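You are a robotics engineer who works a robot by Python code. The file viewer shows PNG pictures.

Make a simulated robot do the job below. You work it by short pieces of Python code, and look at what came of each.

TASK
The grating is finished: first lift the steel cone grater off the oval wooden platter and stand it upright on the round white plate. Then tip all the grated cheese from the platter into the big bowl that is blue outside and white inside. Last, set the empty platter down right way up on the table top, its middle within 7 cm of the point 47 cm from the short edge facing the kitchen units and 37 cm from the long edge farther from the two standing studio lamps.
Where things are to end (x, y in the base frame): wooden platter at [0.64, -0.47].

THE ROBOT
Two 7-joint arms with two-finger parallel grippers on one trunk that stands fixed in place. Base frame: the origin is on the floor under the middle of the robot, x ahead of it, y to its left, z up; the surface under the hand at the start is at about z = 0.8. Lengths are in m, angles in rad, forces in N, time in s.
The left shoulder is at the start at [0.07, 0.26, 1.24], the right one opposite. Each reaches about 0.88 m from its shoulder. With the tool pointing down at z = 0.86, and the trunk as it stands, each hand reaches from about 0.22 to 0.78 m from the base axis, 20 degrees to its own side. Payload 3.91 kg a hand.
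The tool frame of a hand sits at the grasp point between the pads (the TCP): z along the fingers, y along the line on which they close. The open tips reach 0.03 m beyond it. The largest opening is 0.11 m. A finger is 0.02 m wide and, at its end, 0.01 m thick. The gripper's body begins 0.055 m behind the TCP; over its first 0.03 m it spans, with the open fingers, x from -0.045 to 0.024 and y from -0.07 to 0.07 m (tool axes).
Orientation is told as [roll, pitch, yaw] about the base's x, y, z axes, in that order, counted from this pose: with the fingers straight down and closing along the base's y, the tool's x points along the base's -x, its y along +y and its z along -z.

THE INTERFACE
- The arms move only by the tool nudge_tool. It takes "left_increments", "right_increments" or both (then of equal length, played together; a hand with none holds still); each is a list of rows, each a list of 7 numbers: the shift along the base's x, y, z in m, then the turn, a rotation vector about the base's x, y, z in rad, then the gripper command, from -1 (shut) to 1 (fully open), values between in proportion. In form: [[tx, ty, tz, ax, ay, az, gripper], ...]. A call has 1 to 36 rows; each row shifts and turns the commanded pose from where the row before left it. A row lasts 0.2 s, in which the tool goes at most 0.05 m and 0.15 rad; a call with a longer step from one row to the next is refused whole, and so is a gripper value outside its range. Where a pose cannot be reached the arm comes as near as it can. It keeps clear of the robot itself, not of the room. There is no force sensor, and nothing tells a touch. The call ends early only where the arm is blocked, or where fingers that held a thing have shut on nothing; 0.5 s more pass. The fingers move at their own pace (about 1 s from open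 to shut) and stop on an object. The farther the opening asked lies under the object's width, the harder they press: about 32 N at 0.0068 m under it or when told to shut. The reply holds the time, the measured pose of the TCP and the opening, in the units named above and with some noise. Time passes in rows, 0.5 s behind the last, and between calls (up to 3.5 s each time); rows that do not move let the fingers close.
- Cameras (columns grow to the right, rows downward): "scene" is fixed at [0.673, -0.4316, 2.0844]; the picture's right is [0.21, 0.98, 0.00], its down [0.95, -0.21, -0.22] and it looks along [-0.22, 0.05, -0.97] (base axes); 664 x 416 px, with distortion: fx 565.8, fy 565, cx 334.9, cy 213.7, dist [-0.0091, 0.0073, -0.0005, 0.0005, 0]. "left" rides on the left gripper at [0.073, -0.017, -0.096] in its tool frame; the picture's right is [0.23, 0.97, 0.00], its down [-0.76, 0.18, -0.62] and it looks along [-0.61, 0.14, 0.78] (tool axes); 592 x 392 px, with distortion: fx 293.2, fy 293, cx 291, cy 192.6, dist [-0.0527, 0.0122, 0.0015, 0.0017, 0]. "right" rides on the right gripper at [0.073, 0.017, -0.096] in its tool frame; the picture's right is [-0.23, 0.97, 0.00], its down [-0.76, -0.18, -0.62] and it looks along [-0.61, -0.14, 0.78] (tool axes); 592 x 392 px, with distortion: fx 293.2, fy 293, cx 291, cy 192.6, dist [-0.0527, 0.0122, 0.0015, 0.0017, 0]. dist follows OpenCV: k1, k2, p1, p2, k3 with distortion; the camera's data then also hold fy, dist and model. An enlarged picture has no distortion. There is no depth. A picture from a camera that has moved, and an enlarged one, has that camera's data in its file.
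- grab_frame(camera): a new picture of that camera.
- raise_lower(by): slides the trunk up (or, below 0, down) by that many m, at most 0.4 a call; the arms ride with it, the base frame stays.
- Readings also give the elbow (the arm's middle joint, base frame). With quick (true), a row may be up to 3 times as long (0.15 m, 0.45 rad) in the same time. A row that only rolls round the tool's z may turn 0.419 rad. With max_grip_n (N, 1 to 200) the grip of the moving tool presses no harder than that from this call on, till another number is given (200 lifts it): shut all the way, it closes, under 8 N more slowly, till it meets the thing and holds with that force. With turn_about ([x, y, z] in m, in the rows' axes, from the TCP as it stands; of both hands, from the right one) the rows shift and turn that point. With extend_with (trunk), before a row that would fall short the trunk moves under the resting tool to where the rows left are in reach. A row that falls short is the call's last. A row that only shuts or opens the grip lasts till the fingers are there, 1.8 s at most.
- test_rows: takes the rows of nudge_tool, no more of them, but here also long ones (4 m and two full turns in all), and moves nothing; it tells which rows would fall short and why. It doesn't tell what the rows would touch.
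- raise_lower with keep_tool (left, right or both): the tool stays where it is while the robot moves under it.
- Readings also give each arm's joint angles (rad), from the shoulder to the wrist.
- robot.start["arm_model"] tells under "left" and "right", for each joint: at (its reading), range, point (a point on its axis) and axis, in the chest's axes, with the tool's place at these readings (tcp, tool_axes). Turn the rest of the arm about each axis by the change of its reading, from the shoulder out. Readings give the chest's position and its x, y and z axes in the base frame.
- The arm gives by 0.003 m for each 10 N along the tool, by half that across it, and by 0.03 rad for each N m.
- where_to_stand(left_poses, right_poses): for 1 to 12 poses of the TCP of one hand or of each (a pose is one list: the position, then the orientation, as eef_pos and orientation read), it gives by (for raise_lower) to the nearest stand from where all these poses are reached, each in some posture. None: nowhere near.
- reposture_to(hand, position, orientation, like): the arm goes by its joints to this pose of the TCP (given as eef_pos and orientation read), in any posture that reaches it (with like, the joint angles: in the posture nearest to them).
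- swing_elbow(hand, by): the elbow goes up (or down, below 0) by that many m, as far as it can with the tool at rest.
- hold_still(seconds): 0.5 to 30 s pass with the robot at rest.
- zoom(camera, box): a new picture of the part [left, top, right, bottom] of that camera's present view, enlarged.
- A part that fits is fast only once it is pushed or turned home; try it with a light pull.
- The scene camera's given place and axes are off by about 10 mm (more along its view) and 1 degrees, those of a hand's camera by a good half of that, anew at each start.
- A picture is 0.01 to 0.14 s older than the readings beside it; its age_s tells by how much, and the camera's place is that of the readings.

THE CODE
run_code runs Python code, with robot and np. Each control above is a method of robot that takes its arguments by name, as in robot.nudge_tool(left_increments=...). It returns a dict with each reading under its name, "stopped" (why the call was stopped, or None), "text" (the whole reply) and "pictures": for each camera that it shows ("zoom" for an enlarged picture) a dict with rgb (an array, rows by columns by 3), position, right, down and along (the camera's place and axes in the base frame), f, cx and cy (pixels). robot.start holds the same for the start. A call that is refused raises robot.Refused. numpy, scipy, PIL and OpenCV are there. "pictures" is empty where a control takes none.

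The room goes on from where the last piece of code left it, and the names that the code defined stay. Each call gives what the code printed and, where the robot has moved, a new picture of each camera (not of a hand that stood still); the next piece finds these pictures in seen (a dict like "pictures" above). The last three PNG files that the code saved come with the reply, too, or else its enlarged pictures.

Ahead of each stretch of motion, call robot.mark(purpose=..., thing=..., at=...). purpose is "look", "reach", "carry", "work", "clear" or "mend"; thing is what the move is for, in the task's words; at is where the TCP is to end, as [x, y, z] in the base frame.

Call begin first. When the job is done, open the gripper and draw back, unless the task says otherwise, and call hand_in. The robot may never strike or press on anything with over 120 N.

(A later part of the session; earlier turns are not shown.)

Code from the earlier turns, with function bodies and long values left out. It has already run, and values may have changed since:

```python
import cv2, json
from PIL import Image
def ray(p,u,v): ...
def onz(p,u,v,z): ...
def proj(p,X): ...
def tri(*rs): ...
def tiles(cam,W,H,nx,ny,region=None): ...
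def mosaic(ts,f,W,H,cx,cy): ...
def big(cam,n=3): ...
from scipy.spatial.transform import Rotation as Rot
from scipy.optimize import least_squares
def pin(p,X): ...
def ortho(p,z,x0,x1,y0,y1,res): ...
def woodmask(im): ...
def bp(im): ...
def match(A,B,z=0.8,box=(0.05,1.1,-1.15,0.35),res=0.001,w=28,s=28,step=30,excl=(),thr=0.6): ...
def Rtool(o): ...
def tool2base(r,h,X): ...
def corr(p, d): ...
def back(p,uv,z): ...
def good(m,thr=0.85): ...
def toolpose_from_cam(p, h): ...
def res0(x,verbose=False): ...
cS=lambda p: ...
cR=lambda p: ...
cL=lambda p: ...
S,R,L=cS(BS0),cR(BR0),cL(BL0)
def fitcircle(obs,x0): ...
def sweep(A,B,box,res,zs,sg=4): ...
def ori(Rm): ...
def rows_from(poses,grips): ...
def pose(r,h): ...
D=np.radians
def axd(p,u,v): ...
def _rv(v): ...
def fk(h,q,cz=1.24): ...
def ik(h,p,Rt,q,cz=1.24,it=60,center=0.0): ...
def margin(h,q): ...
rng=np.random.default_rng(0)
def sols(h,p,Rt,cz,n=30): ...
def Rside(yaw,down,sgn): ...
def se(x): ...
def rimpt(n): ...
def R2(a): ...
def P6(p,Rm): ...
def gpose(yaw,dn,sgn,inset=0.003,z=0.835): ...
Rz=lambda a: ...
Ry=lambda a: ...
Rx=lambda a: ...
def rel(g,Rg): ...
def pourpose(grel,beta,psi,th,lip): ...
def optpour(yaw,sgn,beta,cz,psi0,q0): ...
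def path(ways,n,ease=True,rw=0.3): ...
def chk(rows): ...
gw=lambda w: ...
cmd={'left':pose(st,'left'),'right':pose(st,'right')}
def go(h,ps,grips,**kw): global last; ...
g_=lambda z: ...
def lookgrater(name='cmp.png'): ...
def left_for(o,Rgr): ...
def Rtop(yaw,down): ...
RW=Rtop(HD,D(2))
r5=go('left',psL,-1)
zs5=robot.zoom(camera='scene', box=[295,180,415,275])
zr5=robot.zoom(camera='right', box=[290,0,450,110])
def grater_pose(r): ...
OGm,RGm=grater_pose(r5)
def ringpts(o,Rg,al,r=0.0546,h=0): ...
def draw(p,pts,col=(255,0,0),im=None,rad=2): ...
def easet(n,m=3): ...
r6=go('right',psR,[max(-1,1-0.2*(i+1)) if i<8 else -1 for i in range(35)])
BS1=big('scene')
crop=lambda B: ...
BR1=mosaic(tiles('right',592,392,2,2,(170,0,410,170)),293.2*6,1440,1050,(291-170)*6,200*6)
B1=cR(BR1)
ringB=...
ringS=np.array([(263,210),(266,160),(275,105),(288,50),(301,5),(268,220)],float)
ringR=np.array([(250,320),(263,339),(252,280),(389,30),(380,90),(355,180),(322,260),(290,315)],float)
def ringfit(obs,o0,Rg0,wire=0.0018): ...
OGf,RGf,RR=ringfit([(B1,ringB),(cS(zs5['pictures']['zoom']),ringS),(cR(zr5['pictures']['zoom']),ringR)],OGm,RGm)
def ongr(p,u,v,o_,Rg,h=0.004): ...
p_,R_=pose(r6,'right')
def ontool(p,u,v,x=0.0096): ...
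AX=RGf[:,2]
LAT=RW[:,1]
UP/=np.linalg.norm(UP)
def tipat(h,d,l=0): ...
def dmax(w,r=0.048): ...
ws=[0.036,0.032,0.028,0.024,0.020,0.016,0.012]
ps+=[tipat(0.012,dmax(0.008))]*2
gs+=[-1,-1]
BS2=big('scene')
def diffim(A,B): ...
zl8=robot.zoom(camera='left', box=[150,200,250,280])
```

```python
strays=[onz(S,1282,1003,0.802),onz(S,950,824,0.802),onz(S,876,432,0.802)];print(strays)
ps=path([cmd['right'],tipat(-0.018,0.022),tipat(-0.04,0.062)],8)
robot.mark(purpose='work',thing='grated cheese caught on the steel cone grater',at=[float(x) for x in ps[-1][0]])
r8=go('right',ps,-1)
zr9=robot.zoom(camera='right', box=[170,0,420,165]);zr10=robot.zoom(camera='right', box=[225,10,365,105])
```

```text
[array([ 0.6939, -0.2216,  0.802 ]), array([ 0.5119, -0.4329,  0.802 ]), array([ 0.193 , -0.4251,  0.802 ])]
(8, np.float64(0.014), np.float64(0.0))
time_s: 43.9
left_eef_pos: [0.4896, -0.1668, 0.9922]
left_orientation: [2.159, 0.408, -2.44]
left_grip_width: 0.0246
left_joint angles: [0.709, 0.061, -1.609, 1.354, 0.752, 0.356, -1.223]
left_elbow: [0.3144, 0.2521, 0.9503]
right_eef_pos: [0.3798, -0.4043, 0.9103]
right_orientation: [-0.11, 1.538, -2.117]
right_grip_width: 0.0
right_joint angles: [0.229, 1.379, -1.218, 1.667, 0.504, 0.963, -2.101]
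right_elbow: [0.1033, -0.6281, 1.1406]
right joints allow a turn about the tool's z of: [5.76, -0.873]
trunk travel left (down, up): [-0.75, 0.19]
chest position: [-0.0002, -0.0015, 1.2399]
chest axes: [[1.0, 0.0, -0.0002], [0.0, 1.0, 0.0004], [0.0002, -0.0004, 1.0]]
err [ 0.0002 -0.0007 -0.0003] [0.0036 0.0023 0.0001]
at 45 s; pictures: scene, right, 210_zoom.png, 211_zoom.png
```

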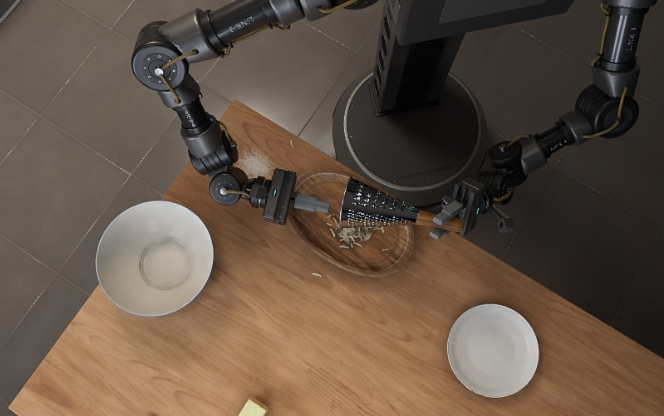

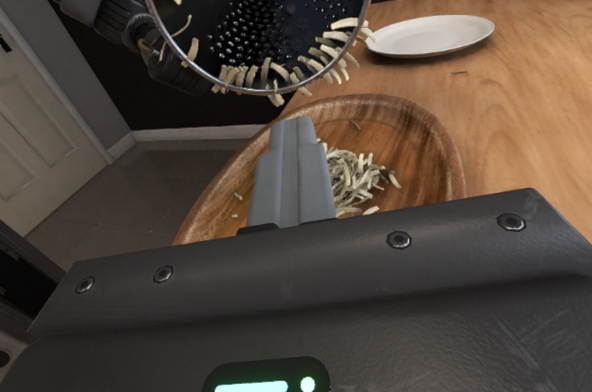

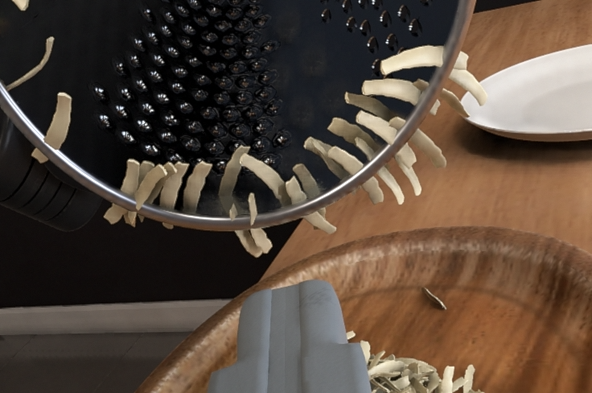

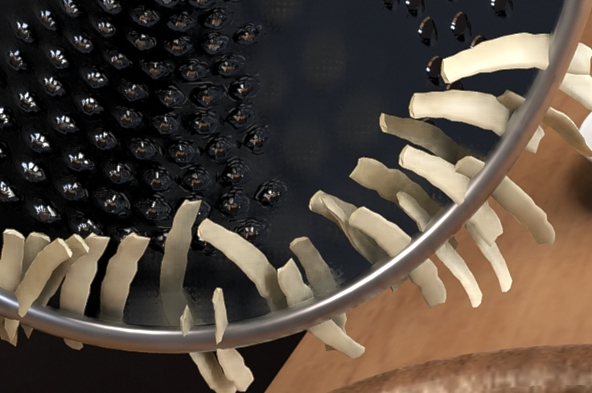

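```python
pL6,RL6=pose(r6,'left');GinL=(RL6.T@(OGf-pL6),RL6.T@RGf)
def grater_now(r=None):
    p,Rm=pose(r or last,'left');return p+Rm@GinL[0],Rm@GinL[1]
def left_for(o,Rg): Rm=Rg@GinL[1].T;return o-Rm@GinL[0],Rm
# heap height
bxh=(0.37,0.49,-0.39,-0.27);zs=np.arange(0.82,0.87,0.001)
sw=sweep(cS(zs5['pictures']['zoom']),cR(zr5['pictures']['zoom']),bxh,0.0004,zs,sg=10);hh=zs[sw.argmax(0)][sw.max(0)>0.6];print('heap z',np.percentile(hh,[10,50,90,99]))
HD2=D(80);TAU2=D(67);WP=np.array([0.418,-0.340,0.868]);RS=Rtop(HD2,D(25))
def grater_at(ab):
    Rg=Rz(HD2)@Ry(TAU2)@Rz(-D(ab));return WP-Rg@np.array([RR*np.cos(D(ab)),RR*np.sin(D(ab)),0]),Rg
CA=D(15)
def scraper(o,Rg,al,s,n,Rt):
    er=Rg@np.array([np.cos(D(al)),np.sin(D(al)),0]);ez=Rg[:,2]
    P=o+RR*er+s*(np.cos(CA)*ez-np.sin(CA)*er)-n*(np.cos(CA)*er+np.sin(CA)*ez)
    return P-Rt@np.array([-0.009,0.0015,0.030]),Rt
def boxd(X,lo,hi): return np.linalg.norm(np.maximum(0,np.maximum(np.array(lo)-X,X-np.array(hi))),axis=1).min()
def clear(gp,rp):
    X=(ringpts(*gp,D(np.arange(0,360,3)),RR)-rp[0])@rp[1]
    return round(boxd(X,[-.045,-.07,-.085],[.024,.07,-.055]),3),round(boxd(X,[-.045,-.07,-.15],[.095,.07,-.082]),3),round(boxd(X,[-.01,-.015,-.055],[.01,.015,.03]),3)
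N=14
g_start=(cmd['left'][0]+cmd['left'][1]@GinL[0],cmd['left'][1]@GinL[1])
gps=path([g_start,grater_at(-3)],N);psL=[left_for(*g) for g in gps]
psR=path([cmd['right'],scraper(*grater_at(-3),-3,-0.018,0.016,RS)],N)
for g,rp_ in list(zip(gps,psR))[::2]: print(ringpts(*g,D(np.arange(0,360,3)))[:,2].min().round(3),rp_[0],clear(g,rp_))
stroke=[(-0.006,0.014),(0.003,0.021),(0.016,0.020),(0.023,0.010),(0.022,0.002),(0.016,0.0015),(0.010,0.0015),(0.005,0.0015),(0.001,0.0015),(-0.003,0.0015),(-0.008,0.002)]
for s,n in stroke[::2]: print(s,n,clear(grater_at(-3),scraper(*grater_at(-3),-3,s,n,RS)))
exL=[left_for(*grater_at(a)) for a in range(15,152,17)]
print(chk(rows_from(psL,[-1]*40)),robot.test_rows(left_increments=rows_from(psL+exL,[-1]*40),right_increments=rows_from(psR+[scraper(*grater_at(-3),-3,s,n,RS) for s,n in stroke[:len(exL)]],[-1]*40))['text'])
q=np.array(last['left_joint angles'])
for p,Rm in psL[::4]+exL:
    q,e=ik('left',p,Rm,q,center=0.05);pts=fk('left',q)[2];print(p,q.round(2),'elbow',pts[3].round(2),'j5',pts[4].round(2),'wrist',pts[5].round(3),round(e,4))
q,e=ik('right',*psR[-1],last['right_joint angles']);print(q,fk('right',q)[2][3:6])
```

```text
heap z [0.825 0.826 0.828 0.833]
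0.921 [ 0.3796 -0.4036  0.9106] (np.float64(0.121), np.float64(0.139), np.float64(0.039))
0.918 [ 0.381  -0.4027  0.9096] (np.float64(0.119), np.float64(0.135), np.float64(0.037))
0.909 [ 0.3853 -0.4002  0.9065] (np.float64(0.11), np.float64(0.12), np.float64(0.032))
0.898 [ 0.3911 -0.3967  0.9025] (np.float64(0.098), np.float64(0.102), np.float64(0.026))
0.887 [ 0.3968 -0.3933  0.8985] (np.float64(0.084), np.float64(0.084), np.float64(0.022))
0.876 [ 0.4026 -0.3899  0.8944] (np.float64(0.07), np.float64(0.069), np.float64(0.02))
0.869 [ 0.4069 -0.3873  0.8914] (np.float64(0.058), np.float64(0.059), np.float64(0.02))
0.866 [ 0.4083 -0.3864  0.8904] (np.float64(0.054), np.float64(0.056), np.float64(0.02))
-0.006 0.014 (np.float64(0.042), np.float64(0.049), np.float64(0.013))
0.016 0.02 (np.float64(0.022), np.float64(0.045), np.float64(0.021))
0.022 0.002 (np.float64(0.012), np.float64(0.026), np.float64(0.017))
0.01 0.0015 (np.float64(0.023), np.float64(0.031), np.float64(0.007))
0.001 0.0015 (np.float64(0.032), np.float64(0.035), np.float64(0.0))
-0.008 0.002 (np.float64(0.041), np.float64(0.039), np.float64(0.004))
(14, np.float64(0.006), np.float64(0.106)) left hand would fall short: row 23 (row 23: the arm would meet the robot's body; short by 0.001 m and 0.227 rad; the last pose is in reach with the trunk moved by -0.05 m; with extend_with the robot looks for a place from which the rows are in reach)
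[ 0.4903 -0.167   0.9916] [ 0.69  0.06 -1.58  1.35  0.73  0.37 -1.24] elbow [0.31 0.25 0.95] j5 [0.37 0.04 0.87] wrist [ 0.42  -0.02   0.895] 0.0
[ 0.4776 -0.1651  0.9883] [ 0.67  0.11 -1.58  1.57  0.68  0.05 -1.34] elbow [0.31 0.27 0.94] j5 [0.34 0.04 0.9 ] wrist [ 0.381 -0.016  0.921] 0.0
[ 0.4564 -0.1683  0.9885] [ 0.6   0.07 -1.52  1.84  0.71 -0.58 -1.54] elbow [0.29 0.25 0.93] j5 [0.29 0.02 0.95] wrist [ 0.322 -0.034  0.989] 0.0
[ 0.445  -0.179   0.9933] [ 0.57 -0.15 -1.48  1.88  1.08 -1.07 -1.95] elbow [0.27 0.17 0.93] j5 [ 0.25 -0.05  1.  ] wrist [ 0.3   -0.074  1.056] 0.0
[ 0.444  -0.1808  0.9936] [ 0.57 -0.05 -1.52  1.87  0.89 -0.78 -1.86] elbow [0.27 0.21 0.92] j5 [ 0.26 -0.02  0.97] wrist [ 0.299 -0.06   1.017] 0.0
[ 0.4441 -0.1806  0.993 ] [ 0.6   0.04 -1.58  1.79  0.78 -0.44 -1.8 ] elbow [0.28 0.24 0.93] j5 [0.27 0.01 0.93] wrist [ 0.314 -0.044  0.973] 0.0
[ 0.4444 -0.1804  0.9925] [ 0.64  0.08 -1.62  1.67  0.72 -0.09 -1.79] elbow [0.3  0.26 0.93] j5 [0.3  0.03 0.91] wrist [ 0.341 -0.032  0.934] 0.0
[ 0.4448 -0.1803  0.9921] [ 0.69  0.08 -1.65  1.5   0.7   0.26 -1.79] elbow [0.31 0.26 0.95] j5 [0.34 0.04 0.88] wrist [ 0.379 -0.025  0.904] 0.0
[ 0.4453 -0.1802  0.9918] [ 0.73  0.04 -1.65  1.29  0.7   0.61 -1.81] elbow [0.32 0.24 0.96] j5 [0.38 0.04 0.87] wrist [ 0.424 -0.025  0.884] 0.0
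[ 0.4459 -0.1803  0.9916] [ 0.78 -0.04 -1.63  1.04  0.71  0.97 -1.82] elbow [0.33 0.21 0.97] j5 [0.42 0.02 0.86] wrist [ 0.473 -0.031  0.878] 0.0
[ 0.4465 -0.1804  0.9917] [ 0.81 -0.16 -1.57  0.75  0.7   1.35 -1.87] elbow [0.34 0.17 0.99] j5 [0.46 0.   0.87] wrist [ 0.52  -0.042  0.884] 0.0
[ 0.4471 -0.1806  0.9918] [ 0.89 -0.31 -1.5   0.42  0.55  1.73 -2.08] elbow [0.34 0.12 1.02] j5 [ 0.5  -0.02  0.9 ] wrist [ 0.562 -0.058  0.904] 0.0
[ 0.4475 -0.1808  0.9922] [ 1.06 -0.4  -1.71  0.24 -0.    1.91 -2.78] elbow [0.36 0.09 1.07] j5 [ 0.54 -0.03  0.97] wrist [ 0.592 -0.074  0.937] 0.0458
[ 0.7142  1.3491 -1.2962  1.6747 -0.472   0.8001 -2.5482] [[ 0.1497 -0.6226  1.1609]
 [ 0.3426 -0.5796  1.0352]
 [ 0.3784 -0.556   0.9707]]
at 49 s; pictures: scene
```

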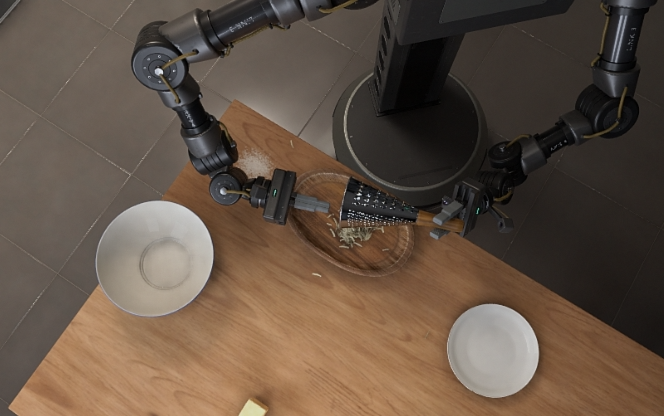

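```python
def go2(psL,gl,psR,gr,**kw):
    global last
    n=len(psL)-1
    if np.isscalar(gl): gl=[gl]*n
    if np.isscalar(gr): gr=[gr]*n
    a,b=rows_from(psL,gl),rows_from(psR,gr);print(chk(a),chk(b))
    last=robot.nudge_tool(left_increments=a,right_increments=b,**kw);cmd['left']=psL[-1];cmd['right']=psR[-1];print(last['text'])
    for h in ('left','right'):
        p,Rm=pose(last,h);print('err',h,p-cmd[h][0],Rot.from_matrix(Rm@cmd[h][1].T).as_rotvec())
    return last
WP=np.array([0.418,-0.340,0.864])
gps=path([g_start,grater_at(-3)],N);psL=[left_for(*g) for g in gps]
psR=path([cmd['right'],scraper(*grater_at(-3),-3,-0.020,0.008,RS)],N)
robot.mark(purpose='work',thing='grated cheese caught on the steel cone grater',at=[float(x) for x in psR[-1][0]])
r9=go2(psL,-1,psR,-1)
zr11=robot.zoom(camera='right', box=[120,0,480,220]);zs11=robot.zoom(camera='scene', box=[295,180,415,275])
```

```text
(14, np.float64(0.006), np.float64(0.106)) (14, np.float64(0.005), np.float64(0.048))
time_s: 52.5
left_eef_pos: [0.444, -0.1799, 0.9905]
left_orientation: [1.181, 0.233, -2.276]
left_grip_width: 0.0247
left_joint angles: [0.611, -0.169, -1.525, 1.866, 1.178, -1.131, -1.976]
left_elbow: [0.2792, 0.1672, 0.9386]
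right_eef_pos: [0.4087, -0.3836, 0.8776]
right_orientation: [0.001, 1.136, -1.744]
right_grip_width: 0.0
right_joint angles: [0.717, 1.328, -1.333, 1.656, -0.442, 0.796, -2.555]
right_elbow: [0.1536, -0.617, 1.155]
left joints allow a turn about the tool's z of: [4.538, -0.175]
right joints allow a turn about the tool's z of: [5.76, -0.524]
trunk travel left (down, up): [-0.75, 0.19]
chest position: [0.0015, -0.0007, 1.2406]
chest axes: [[1.0, 0.0, -0.0004], [0.0, 1.0, 0.0003], [0.0004, -0.0003, 1.0]]
err left [-0.0001  0.0011  0.0004] [-0.0037 -0.003  -0.0054]
err right [-0.0002 -0.0005 -0.0012] [ 0.0014 -0.0007  0.0004]
at 53 s; pictures: scene, right, left, 216_zoom.png, 217_zoom.png
```

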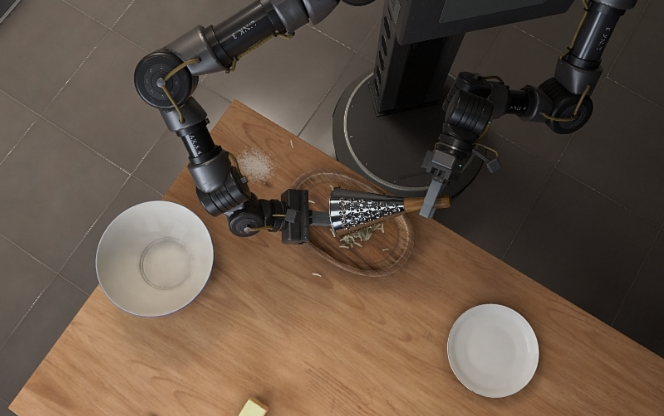

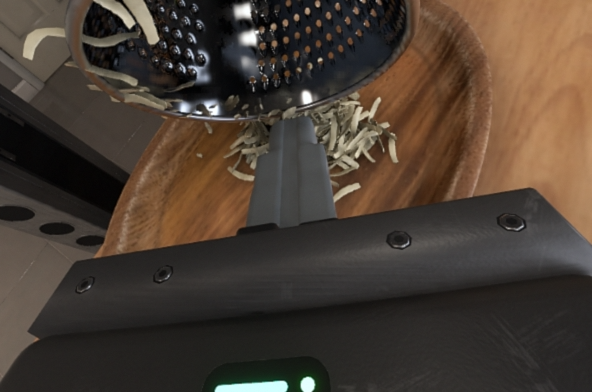

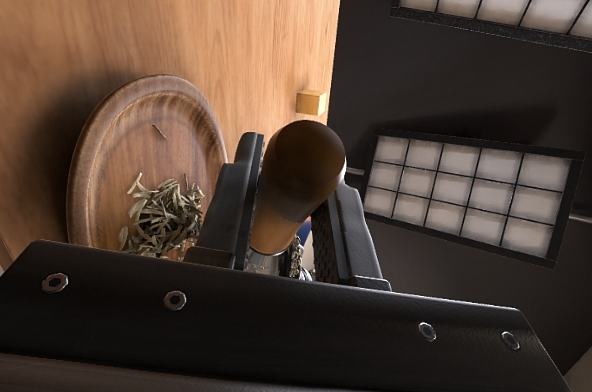

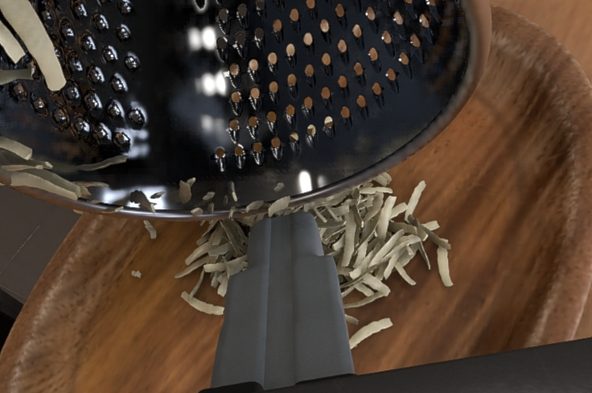

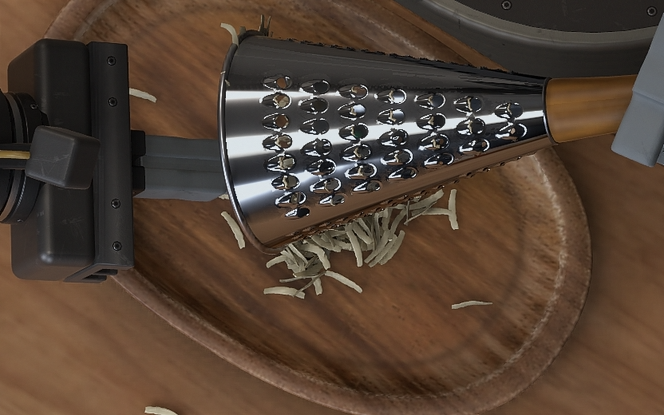

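```python
Za_=cR(zr11['pictures']['zoom']);Zb_=cS(zs11['pictures']['zoom'])
o_,Rg_=grater_now(r9);print(o_,grater_at(-3)[0])
rp=ringpts(o_,Rg_,D(np.arange(0,360,10)),RR)
Image.fromarray(np.hstack([draw(Zb_,rp)[:393],draw(Za_,rp)])).resize((1884,590)).save('ring.png')
o2,Rg2,_=ringfit([(Za_,[(490,5),(491,50),(470,98),(425,145),(370,180),(320,199),(220,220),(160,221),(100,213),(50,203)]),(Zb_,[(218,130),(221,170),(232,210),(250,241),(222,85)])],o_,Rg_)
print(ringpts(o2,Rg2,D(-3),RR)-WP)
zl9=robot.zoom(camera='left', box=[30,60,270,260]);Image.fromarray(g_(zl9)).save('l.png')
print([ongr(Za_,*uv,o2,Rg2) for uv in [(280,200),(255,205),(232,200),(210,205),(185,200),(140,205),(90,195),(50,185)]])
```

```text
[ 0.4136 -0.3592  0.9133] [ 0.4144 -0.3602  0.9123]
[-0.0002  0.0009 -0.0001 -0.0127 -0.0199  0.053 ] [ 0.1104 -0.0429 -1.0941 -1.2012 -0.0221  0.0812  0.3837  0.0341 -0.4589
  0.4272  0.0535  0.7571  0.5118 -0.9952 -0.61   -0.381  -0.5965  0.0864]
[[-0.0006  0.0027  0.0012]]
[(-1, 0.0612), (7, 0.0613), (15, 0.0528), (23, 0.0556), (33, 0.0501), (47, 0.0558), (65, 0.0543), (78, 0.0555)]
at 57 s; pictures: ring.png, l.png
```

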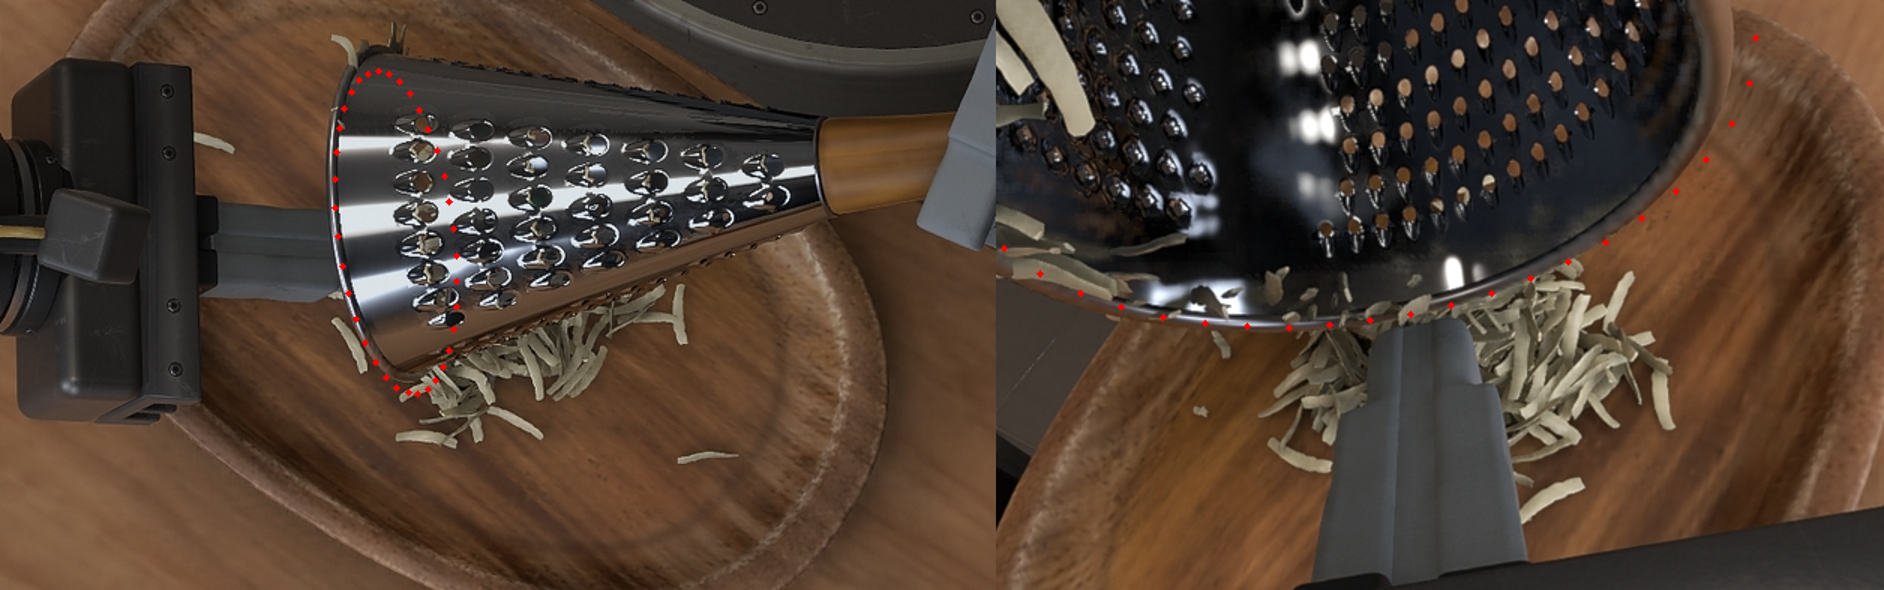

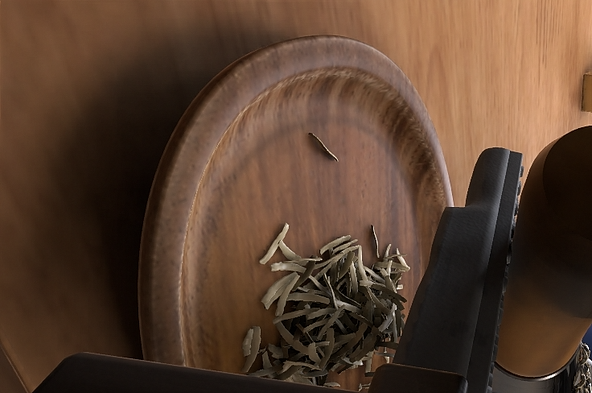

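```python
def ringfit(obs,o0,Rg0,pivot,wire=0.0018):
    al=np.linspace(0,2*np.pi,7200);rays_=[ray(p,*uv) for p,U_ in obs for uv in U_]
    def mk(x): Rd=Rg0@_rv(np.array([x[3],x[4],0]))@Rg0.T;return pivot+Rd@(o0-pivot)+x[:3],Rd@Rg0
    def f(x):
        oc,Rg=mk(x);P=ringpts(oc,Rg,al,RR);out=[]
        for o,r in rays_:
            t=((oc-o)@Rg[:,2])/(r@Rg[:,2]);sg=np.sign(np.linalg.norm(o+t*r-oc)-RR)
            out.append(sg*np.linalg.norm(np.cross(P-o,r),axis=1).min()-wire)
        return np.r_[out,x[:3]*0.4,x[3:]*0.01]
    s=least_squares(f,np.zeros(5),x_scale=0.01);print(s.x,(s.fun*1000).round(1));return mk(s.x)
o2,Rg2=ringfit([(Za_,[(490,5),(491,50),(470,98),(425,145),(370,180),(320,199),(220,220),(160,221),(100,213),(50,203)]),(Zb_,[(218,130),(221,170),(232,210),(250,241),(222,85),(270,255),(253,30)])],o_,Rg_,pose(r9,'left')[0])
print(o2-o_,ringpts(o2,Rg2,D(-3),RR)-WP)
a=r5['pictures']['left']['rgb'] if 'left' in r5['pictures'] else None
print(a is None)
rp=ringpts(o2,Rg2,D(np.arange(0,360,10)),RR)
Image.fromarray(np.hstack([draw(Zb_,np.vstack([rp,o2+0.139*Rg2[:,2]]))[:393],draw(Za_,rp)])).resize((1884,590)).save('ring.png')
zl10=robot.zoom(camera='left', box=[150,200,250,280]);Image.fromarray(np.hstack([g_(zl8),g_(zl10)])).save('l.png')
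```

```text
[0.0007 0.     0.0012 0.031  0.0125] [-0.2  0.1 -0.1 -0.4 -0.1 -0.3  0.2  0.1 -0.3  0.2  0.1  0.8  0.6 -0.2
 -0.9  0.5  0.3  0.3  0.   0.5  0.3  0.1]
[-0.0054  0.0001  0.0037] [[-0.0061  0.0002  0.0043]]
True
at 61 s; pictures: ring.png, l.png
```

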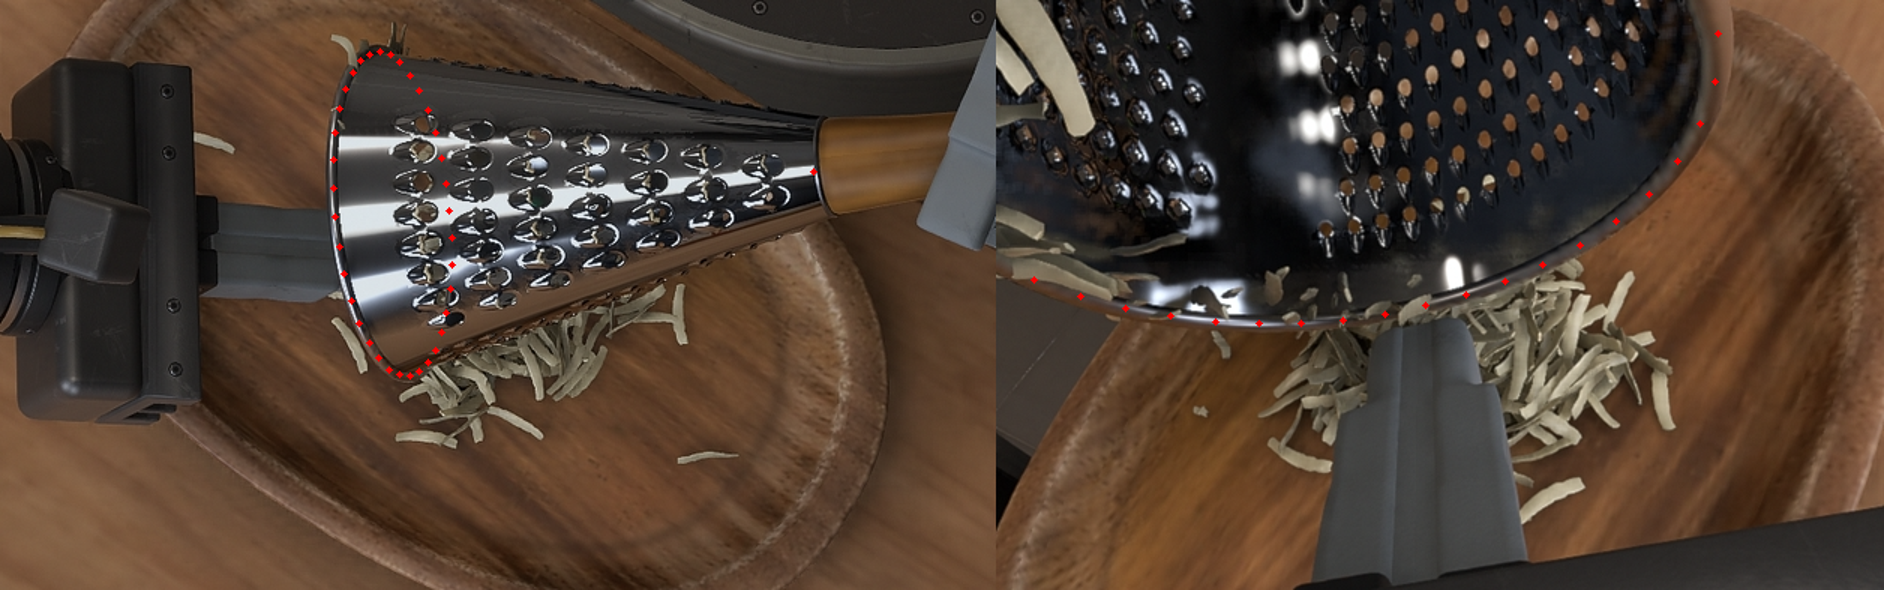

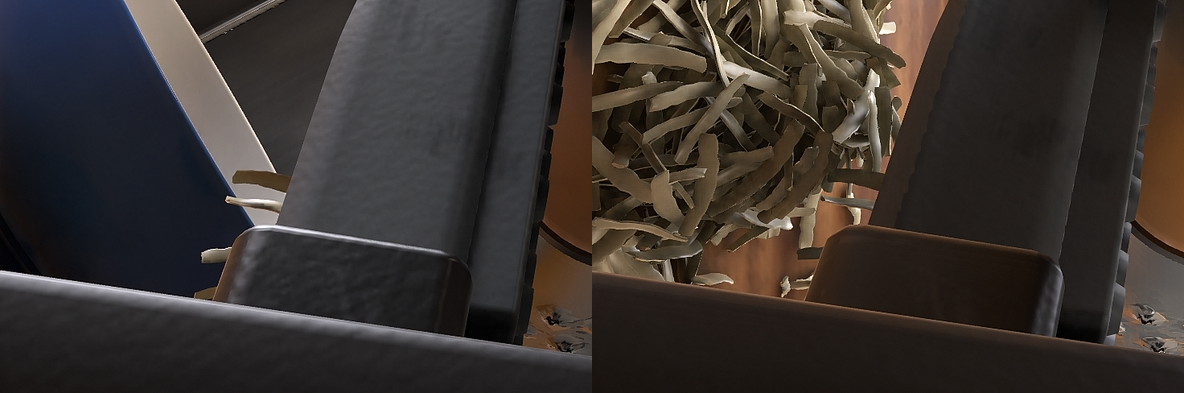

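```python
stroke=[(-0.012,0.016),(0.000,0.022),(0.013,0.021),(0.021,0.013),(0.022,0.005),(0.019,0.002),(0.014,0.0015),(0.010,0.0015),(0.007,0.0015),(0.004,0.0015),(0.001,0.0015),(-0.002,0.0015),(-0.006,0.002),(-0.012,0.003),(-0.018,0.004)]
def dostroke(o,Rg,al,Rt=RS,dn=0):
    e=pose(last,'right')[0]-cmd['right'][0];e=np.clip(e,-0.001,0.001)*0.5
    ps=[cmd['right']]+[(scraper(o,Rg,al,s,n+dn,Rt)[0]-e,Rt) for s,n in stroke]
    robot.mark(purpose='work',thing='grated cheese caught on the steel cone grater',at=[float(x) for x in ps[-1][0]])
    return go('right',ps,-1)
r10=dostroke(o2,Rg2,-1)
zr12=robot.zoom(camera='right', box=[120,0,480,220]);zs12=robot.zoom(camera='scene', box=[200,100,520,380]);zl12=robot.zoom(camera='left', box=[100,160,260,280])
```

```text
(15, np.float64(0.018), np.float64(0.0))
time_s: 65.0
left_eef_pos: [0.444, -0.1806, 0.991]
left_orientation: [1.182, 0.227, -2.269]
left_grip_width: 0.0248
left_joint angles: [0.613, -0.176, -1.529, 1.864, 1.204, -1.133, -1.993]
left_elbow: [0.2821, 0.1626, 0.939]
right_eef_pos: [0.4002, -0.3787, 0.8816]
right_orientation: [0.002, 1.136, -1.744]
right_grip_width: 0.0
right_joint angles: [0.693, 1.347, -1.318, 1.698, -0.424, 0.773, -2.543]
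right_elbow: [0.1485, -0.6203, 1.1592]
right joints allow a turn about the tool's z of: [5.76, -0.524]
trunk travel left (down, up): [-0.75, 0.19]
chest position: [0.0014, -0.0008, 1.2406]
chest axes: [[1.0, 0.0, -0.0002], [0.0, 1.0, 0.0004], [0.0002, -0.0004, 1.0]]
err [-0.0009 -0.0003 -0.0005] [ 0.0014 -0.0011 -0.0005]
at 66 s; pictures: scene, right, 222_zoom.png, 223_zoom.png, 224_zoom.png
```

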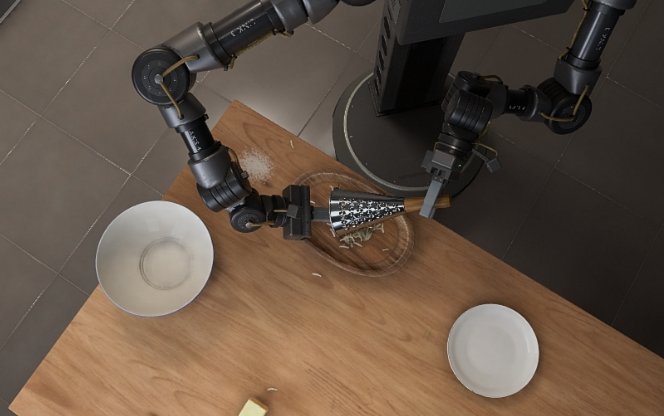

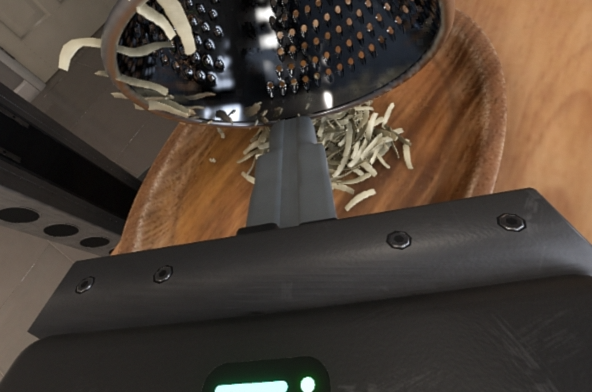

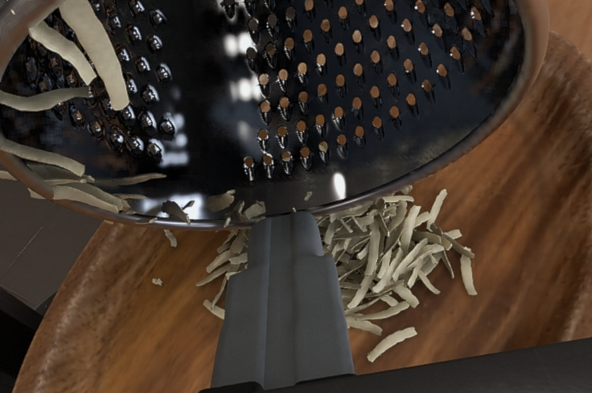

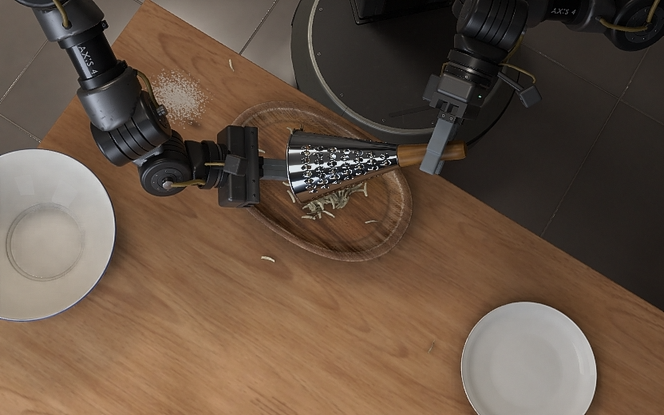

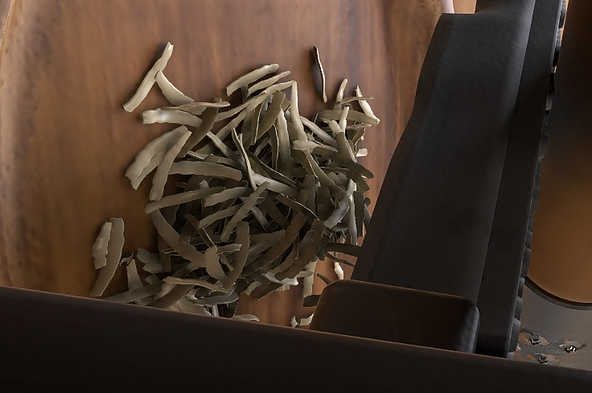

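```python
BS3=big('scene')
Image.fromarray(diffim(BS2,BS3)).save('d.png')
zl13=robot.zoom(camera='left', box=[150,200,250,280]);Image.fromarray(np.hstack([g_(zl10),g_(zl13)])).resize((1776,590)).save('l.png')
zr13=robot.zoom(camera='right', box=[230,75,340,148]);Image.fromarray(g_(zr13)).resize((1184,786)).save('r.png')
```

```text
at 75 s; pictures: d.png, l.png, r.png
```

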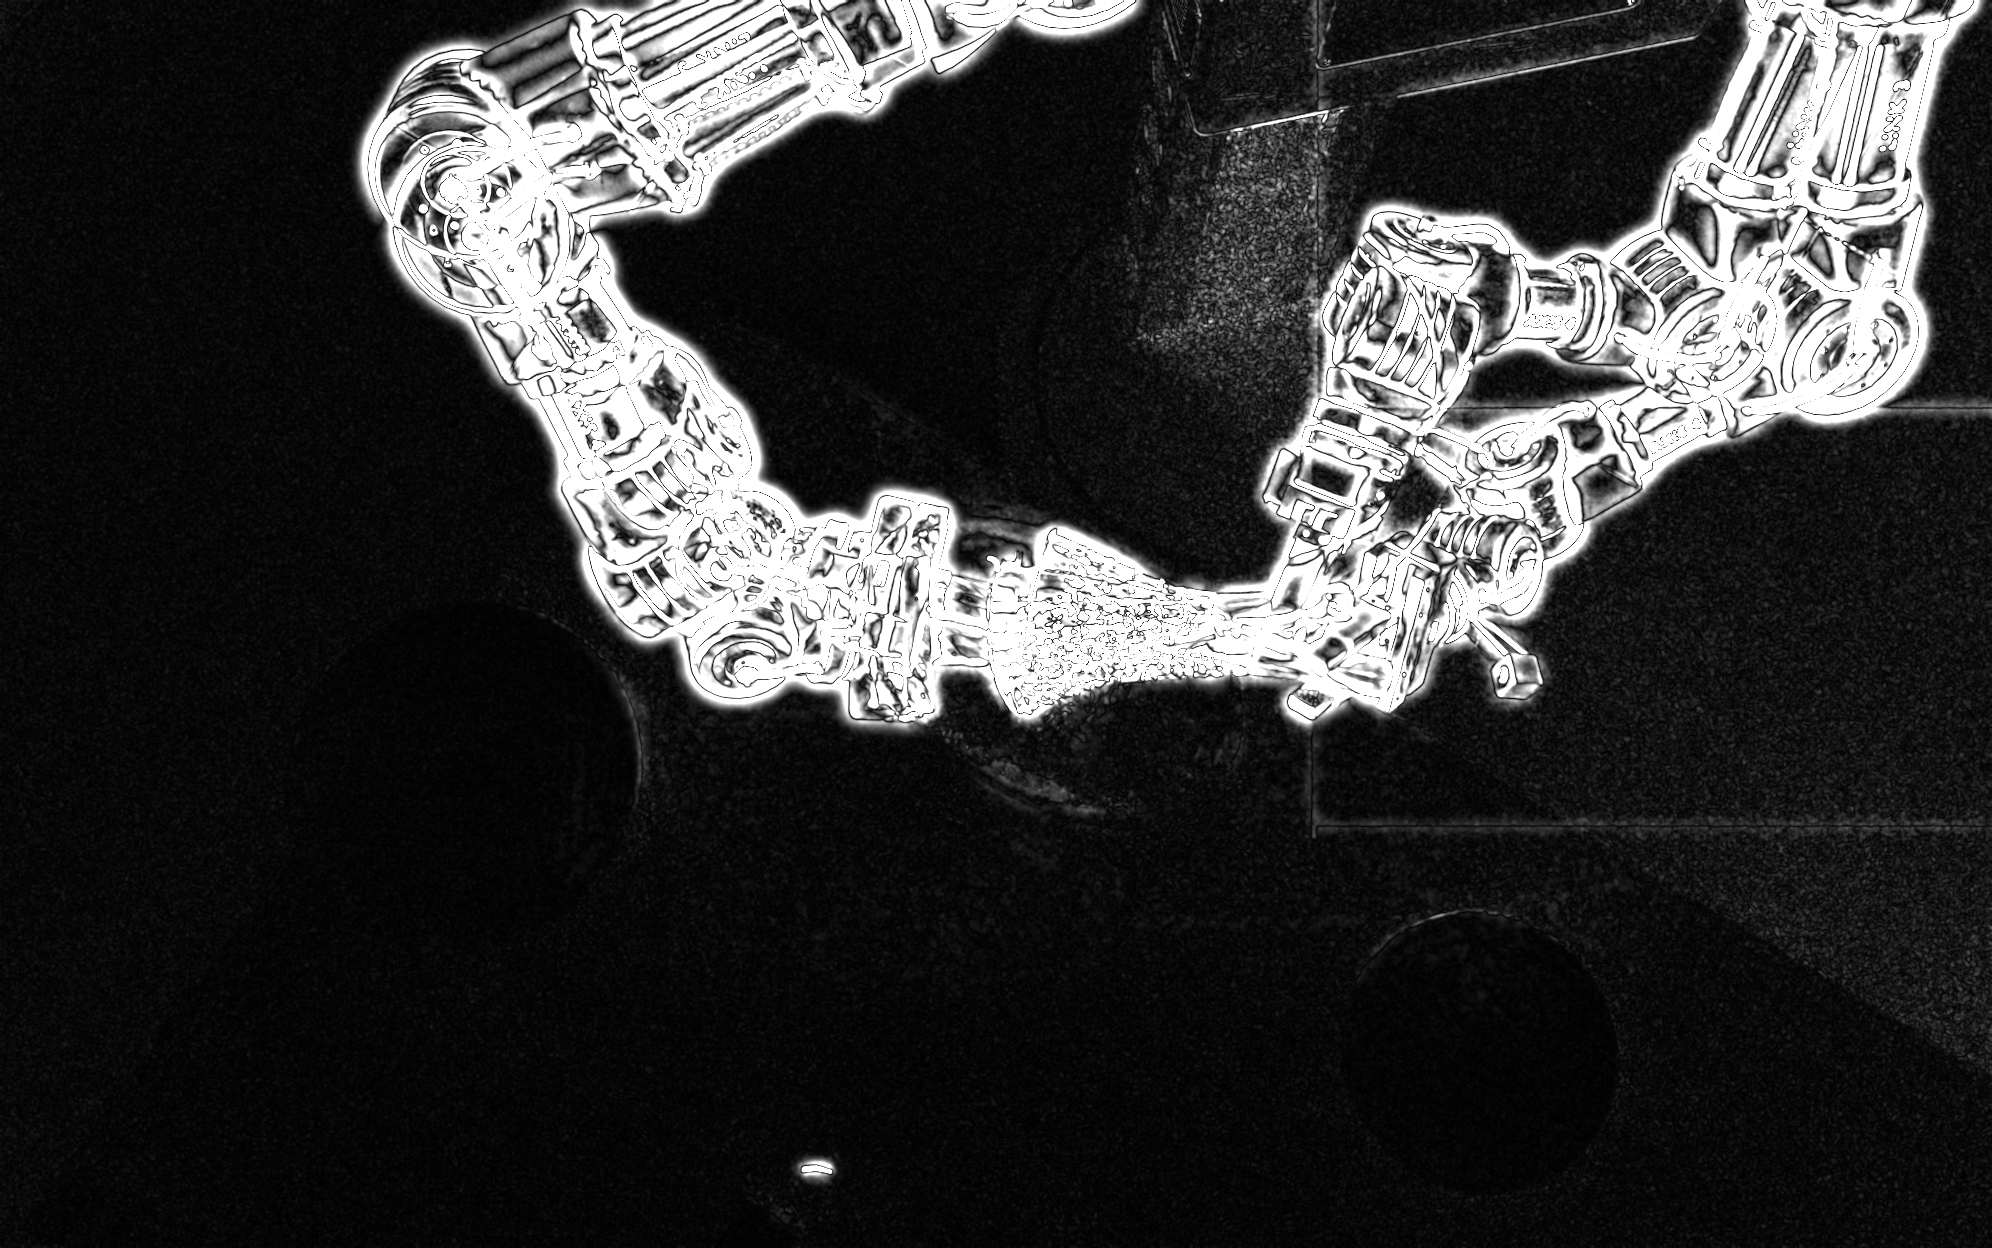

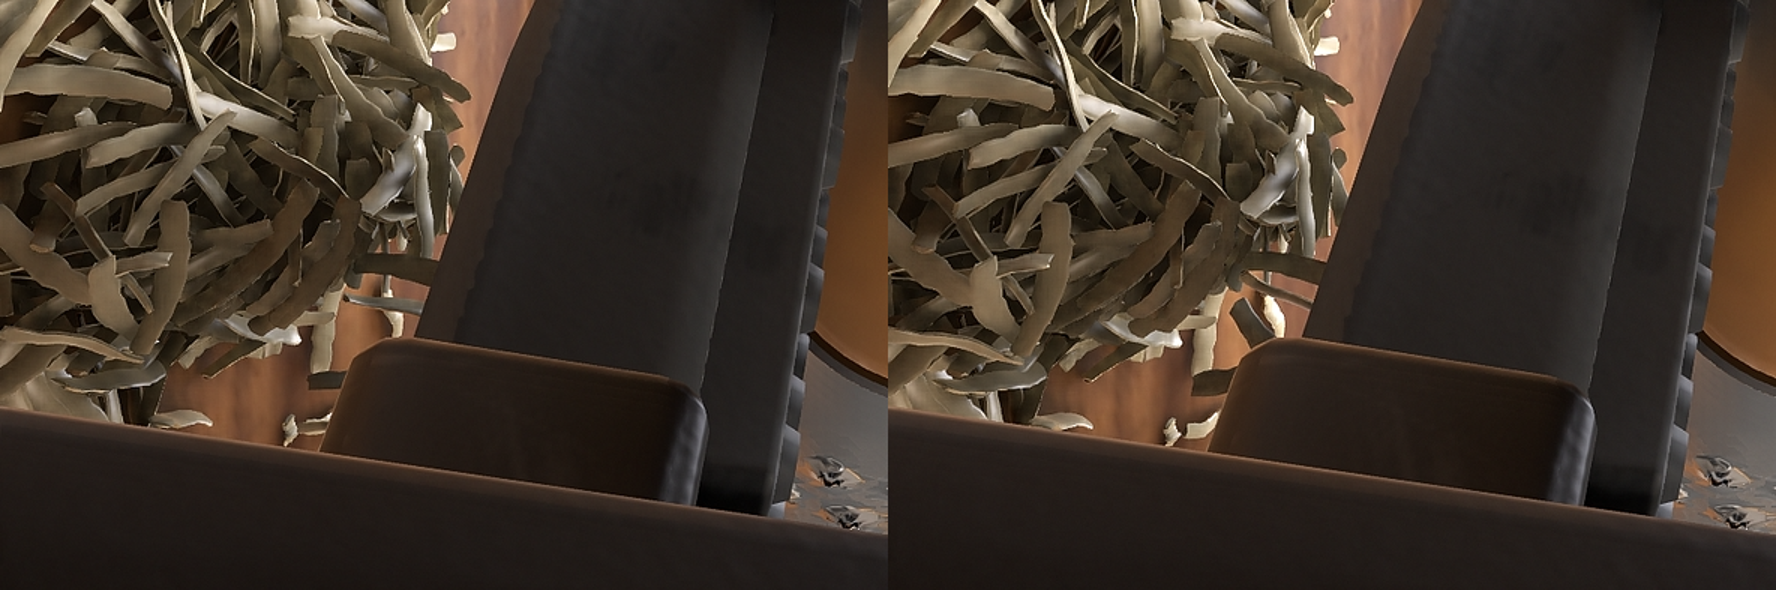

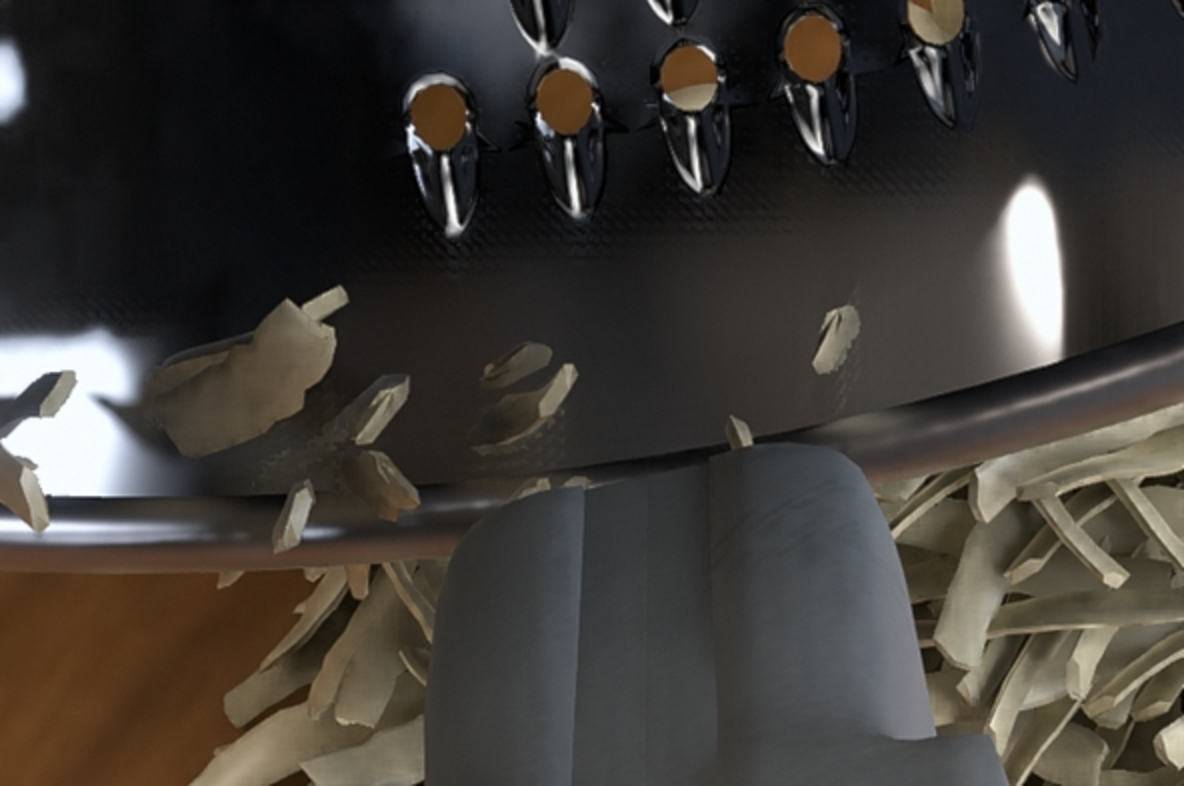

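```python
zs13=robot.zoom(camera='scene', box=[295,180,415,275])
zl14=robot.zoom(camera='left', box=[30,60,270,260])
Image.fromarray(np.hstack([g_(zs11),g_(zs13)])).resize((1992,622)).save('s.png')
Image.fromarray(np.hstack([g_(zl9),g_(zl14)])).resize((1776,590)).save('l.png')
Image.fromarray(BS3['rgb']).save('bs3.png')
```

```text
at 79 s; pictures: s.png, l.png, bs3.png
```

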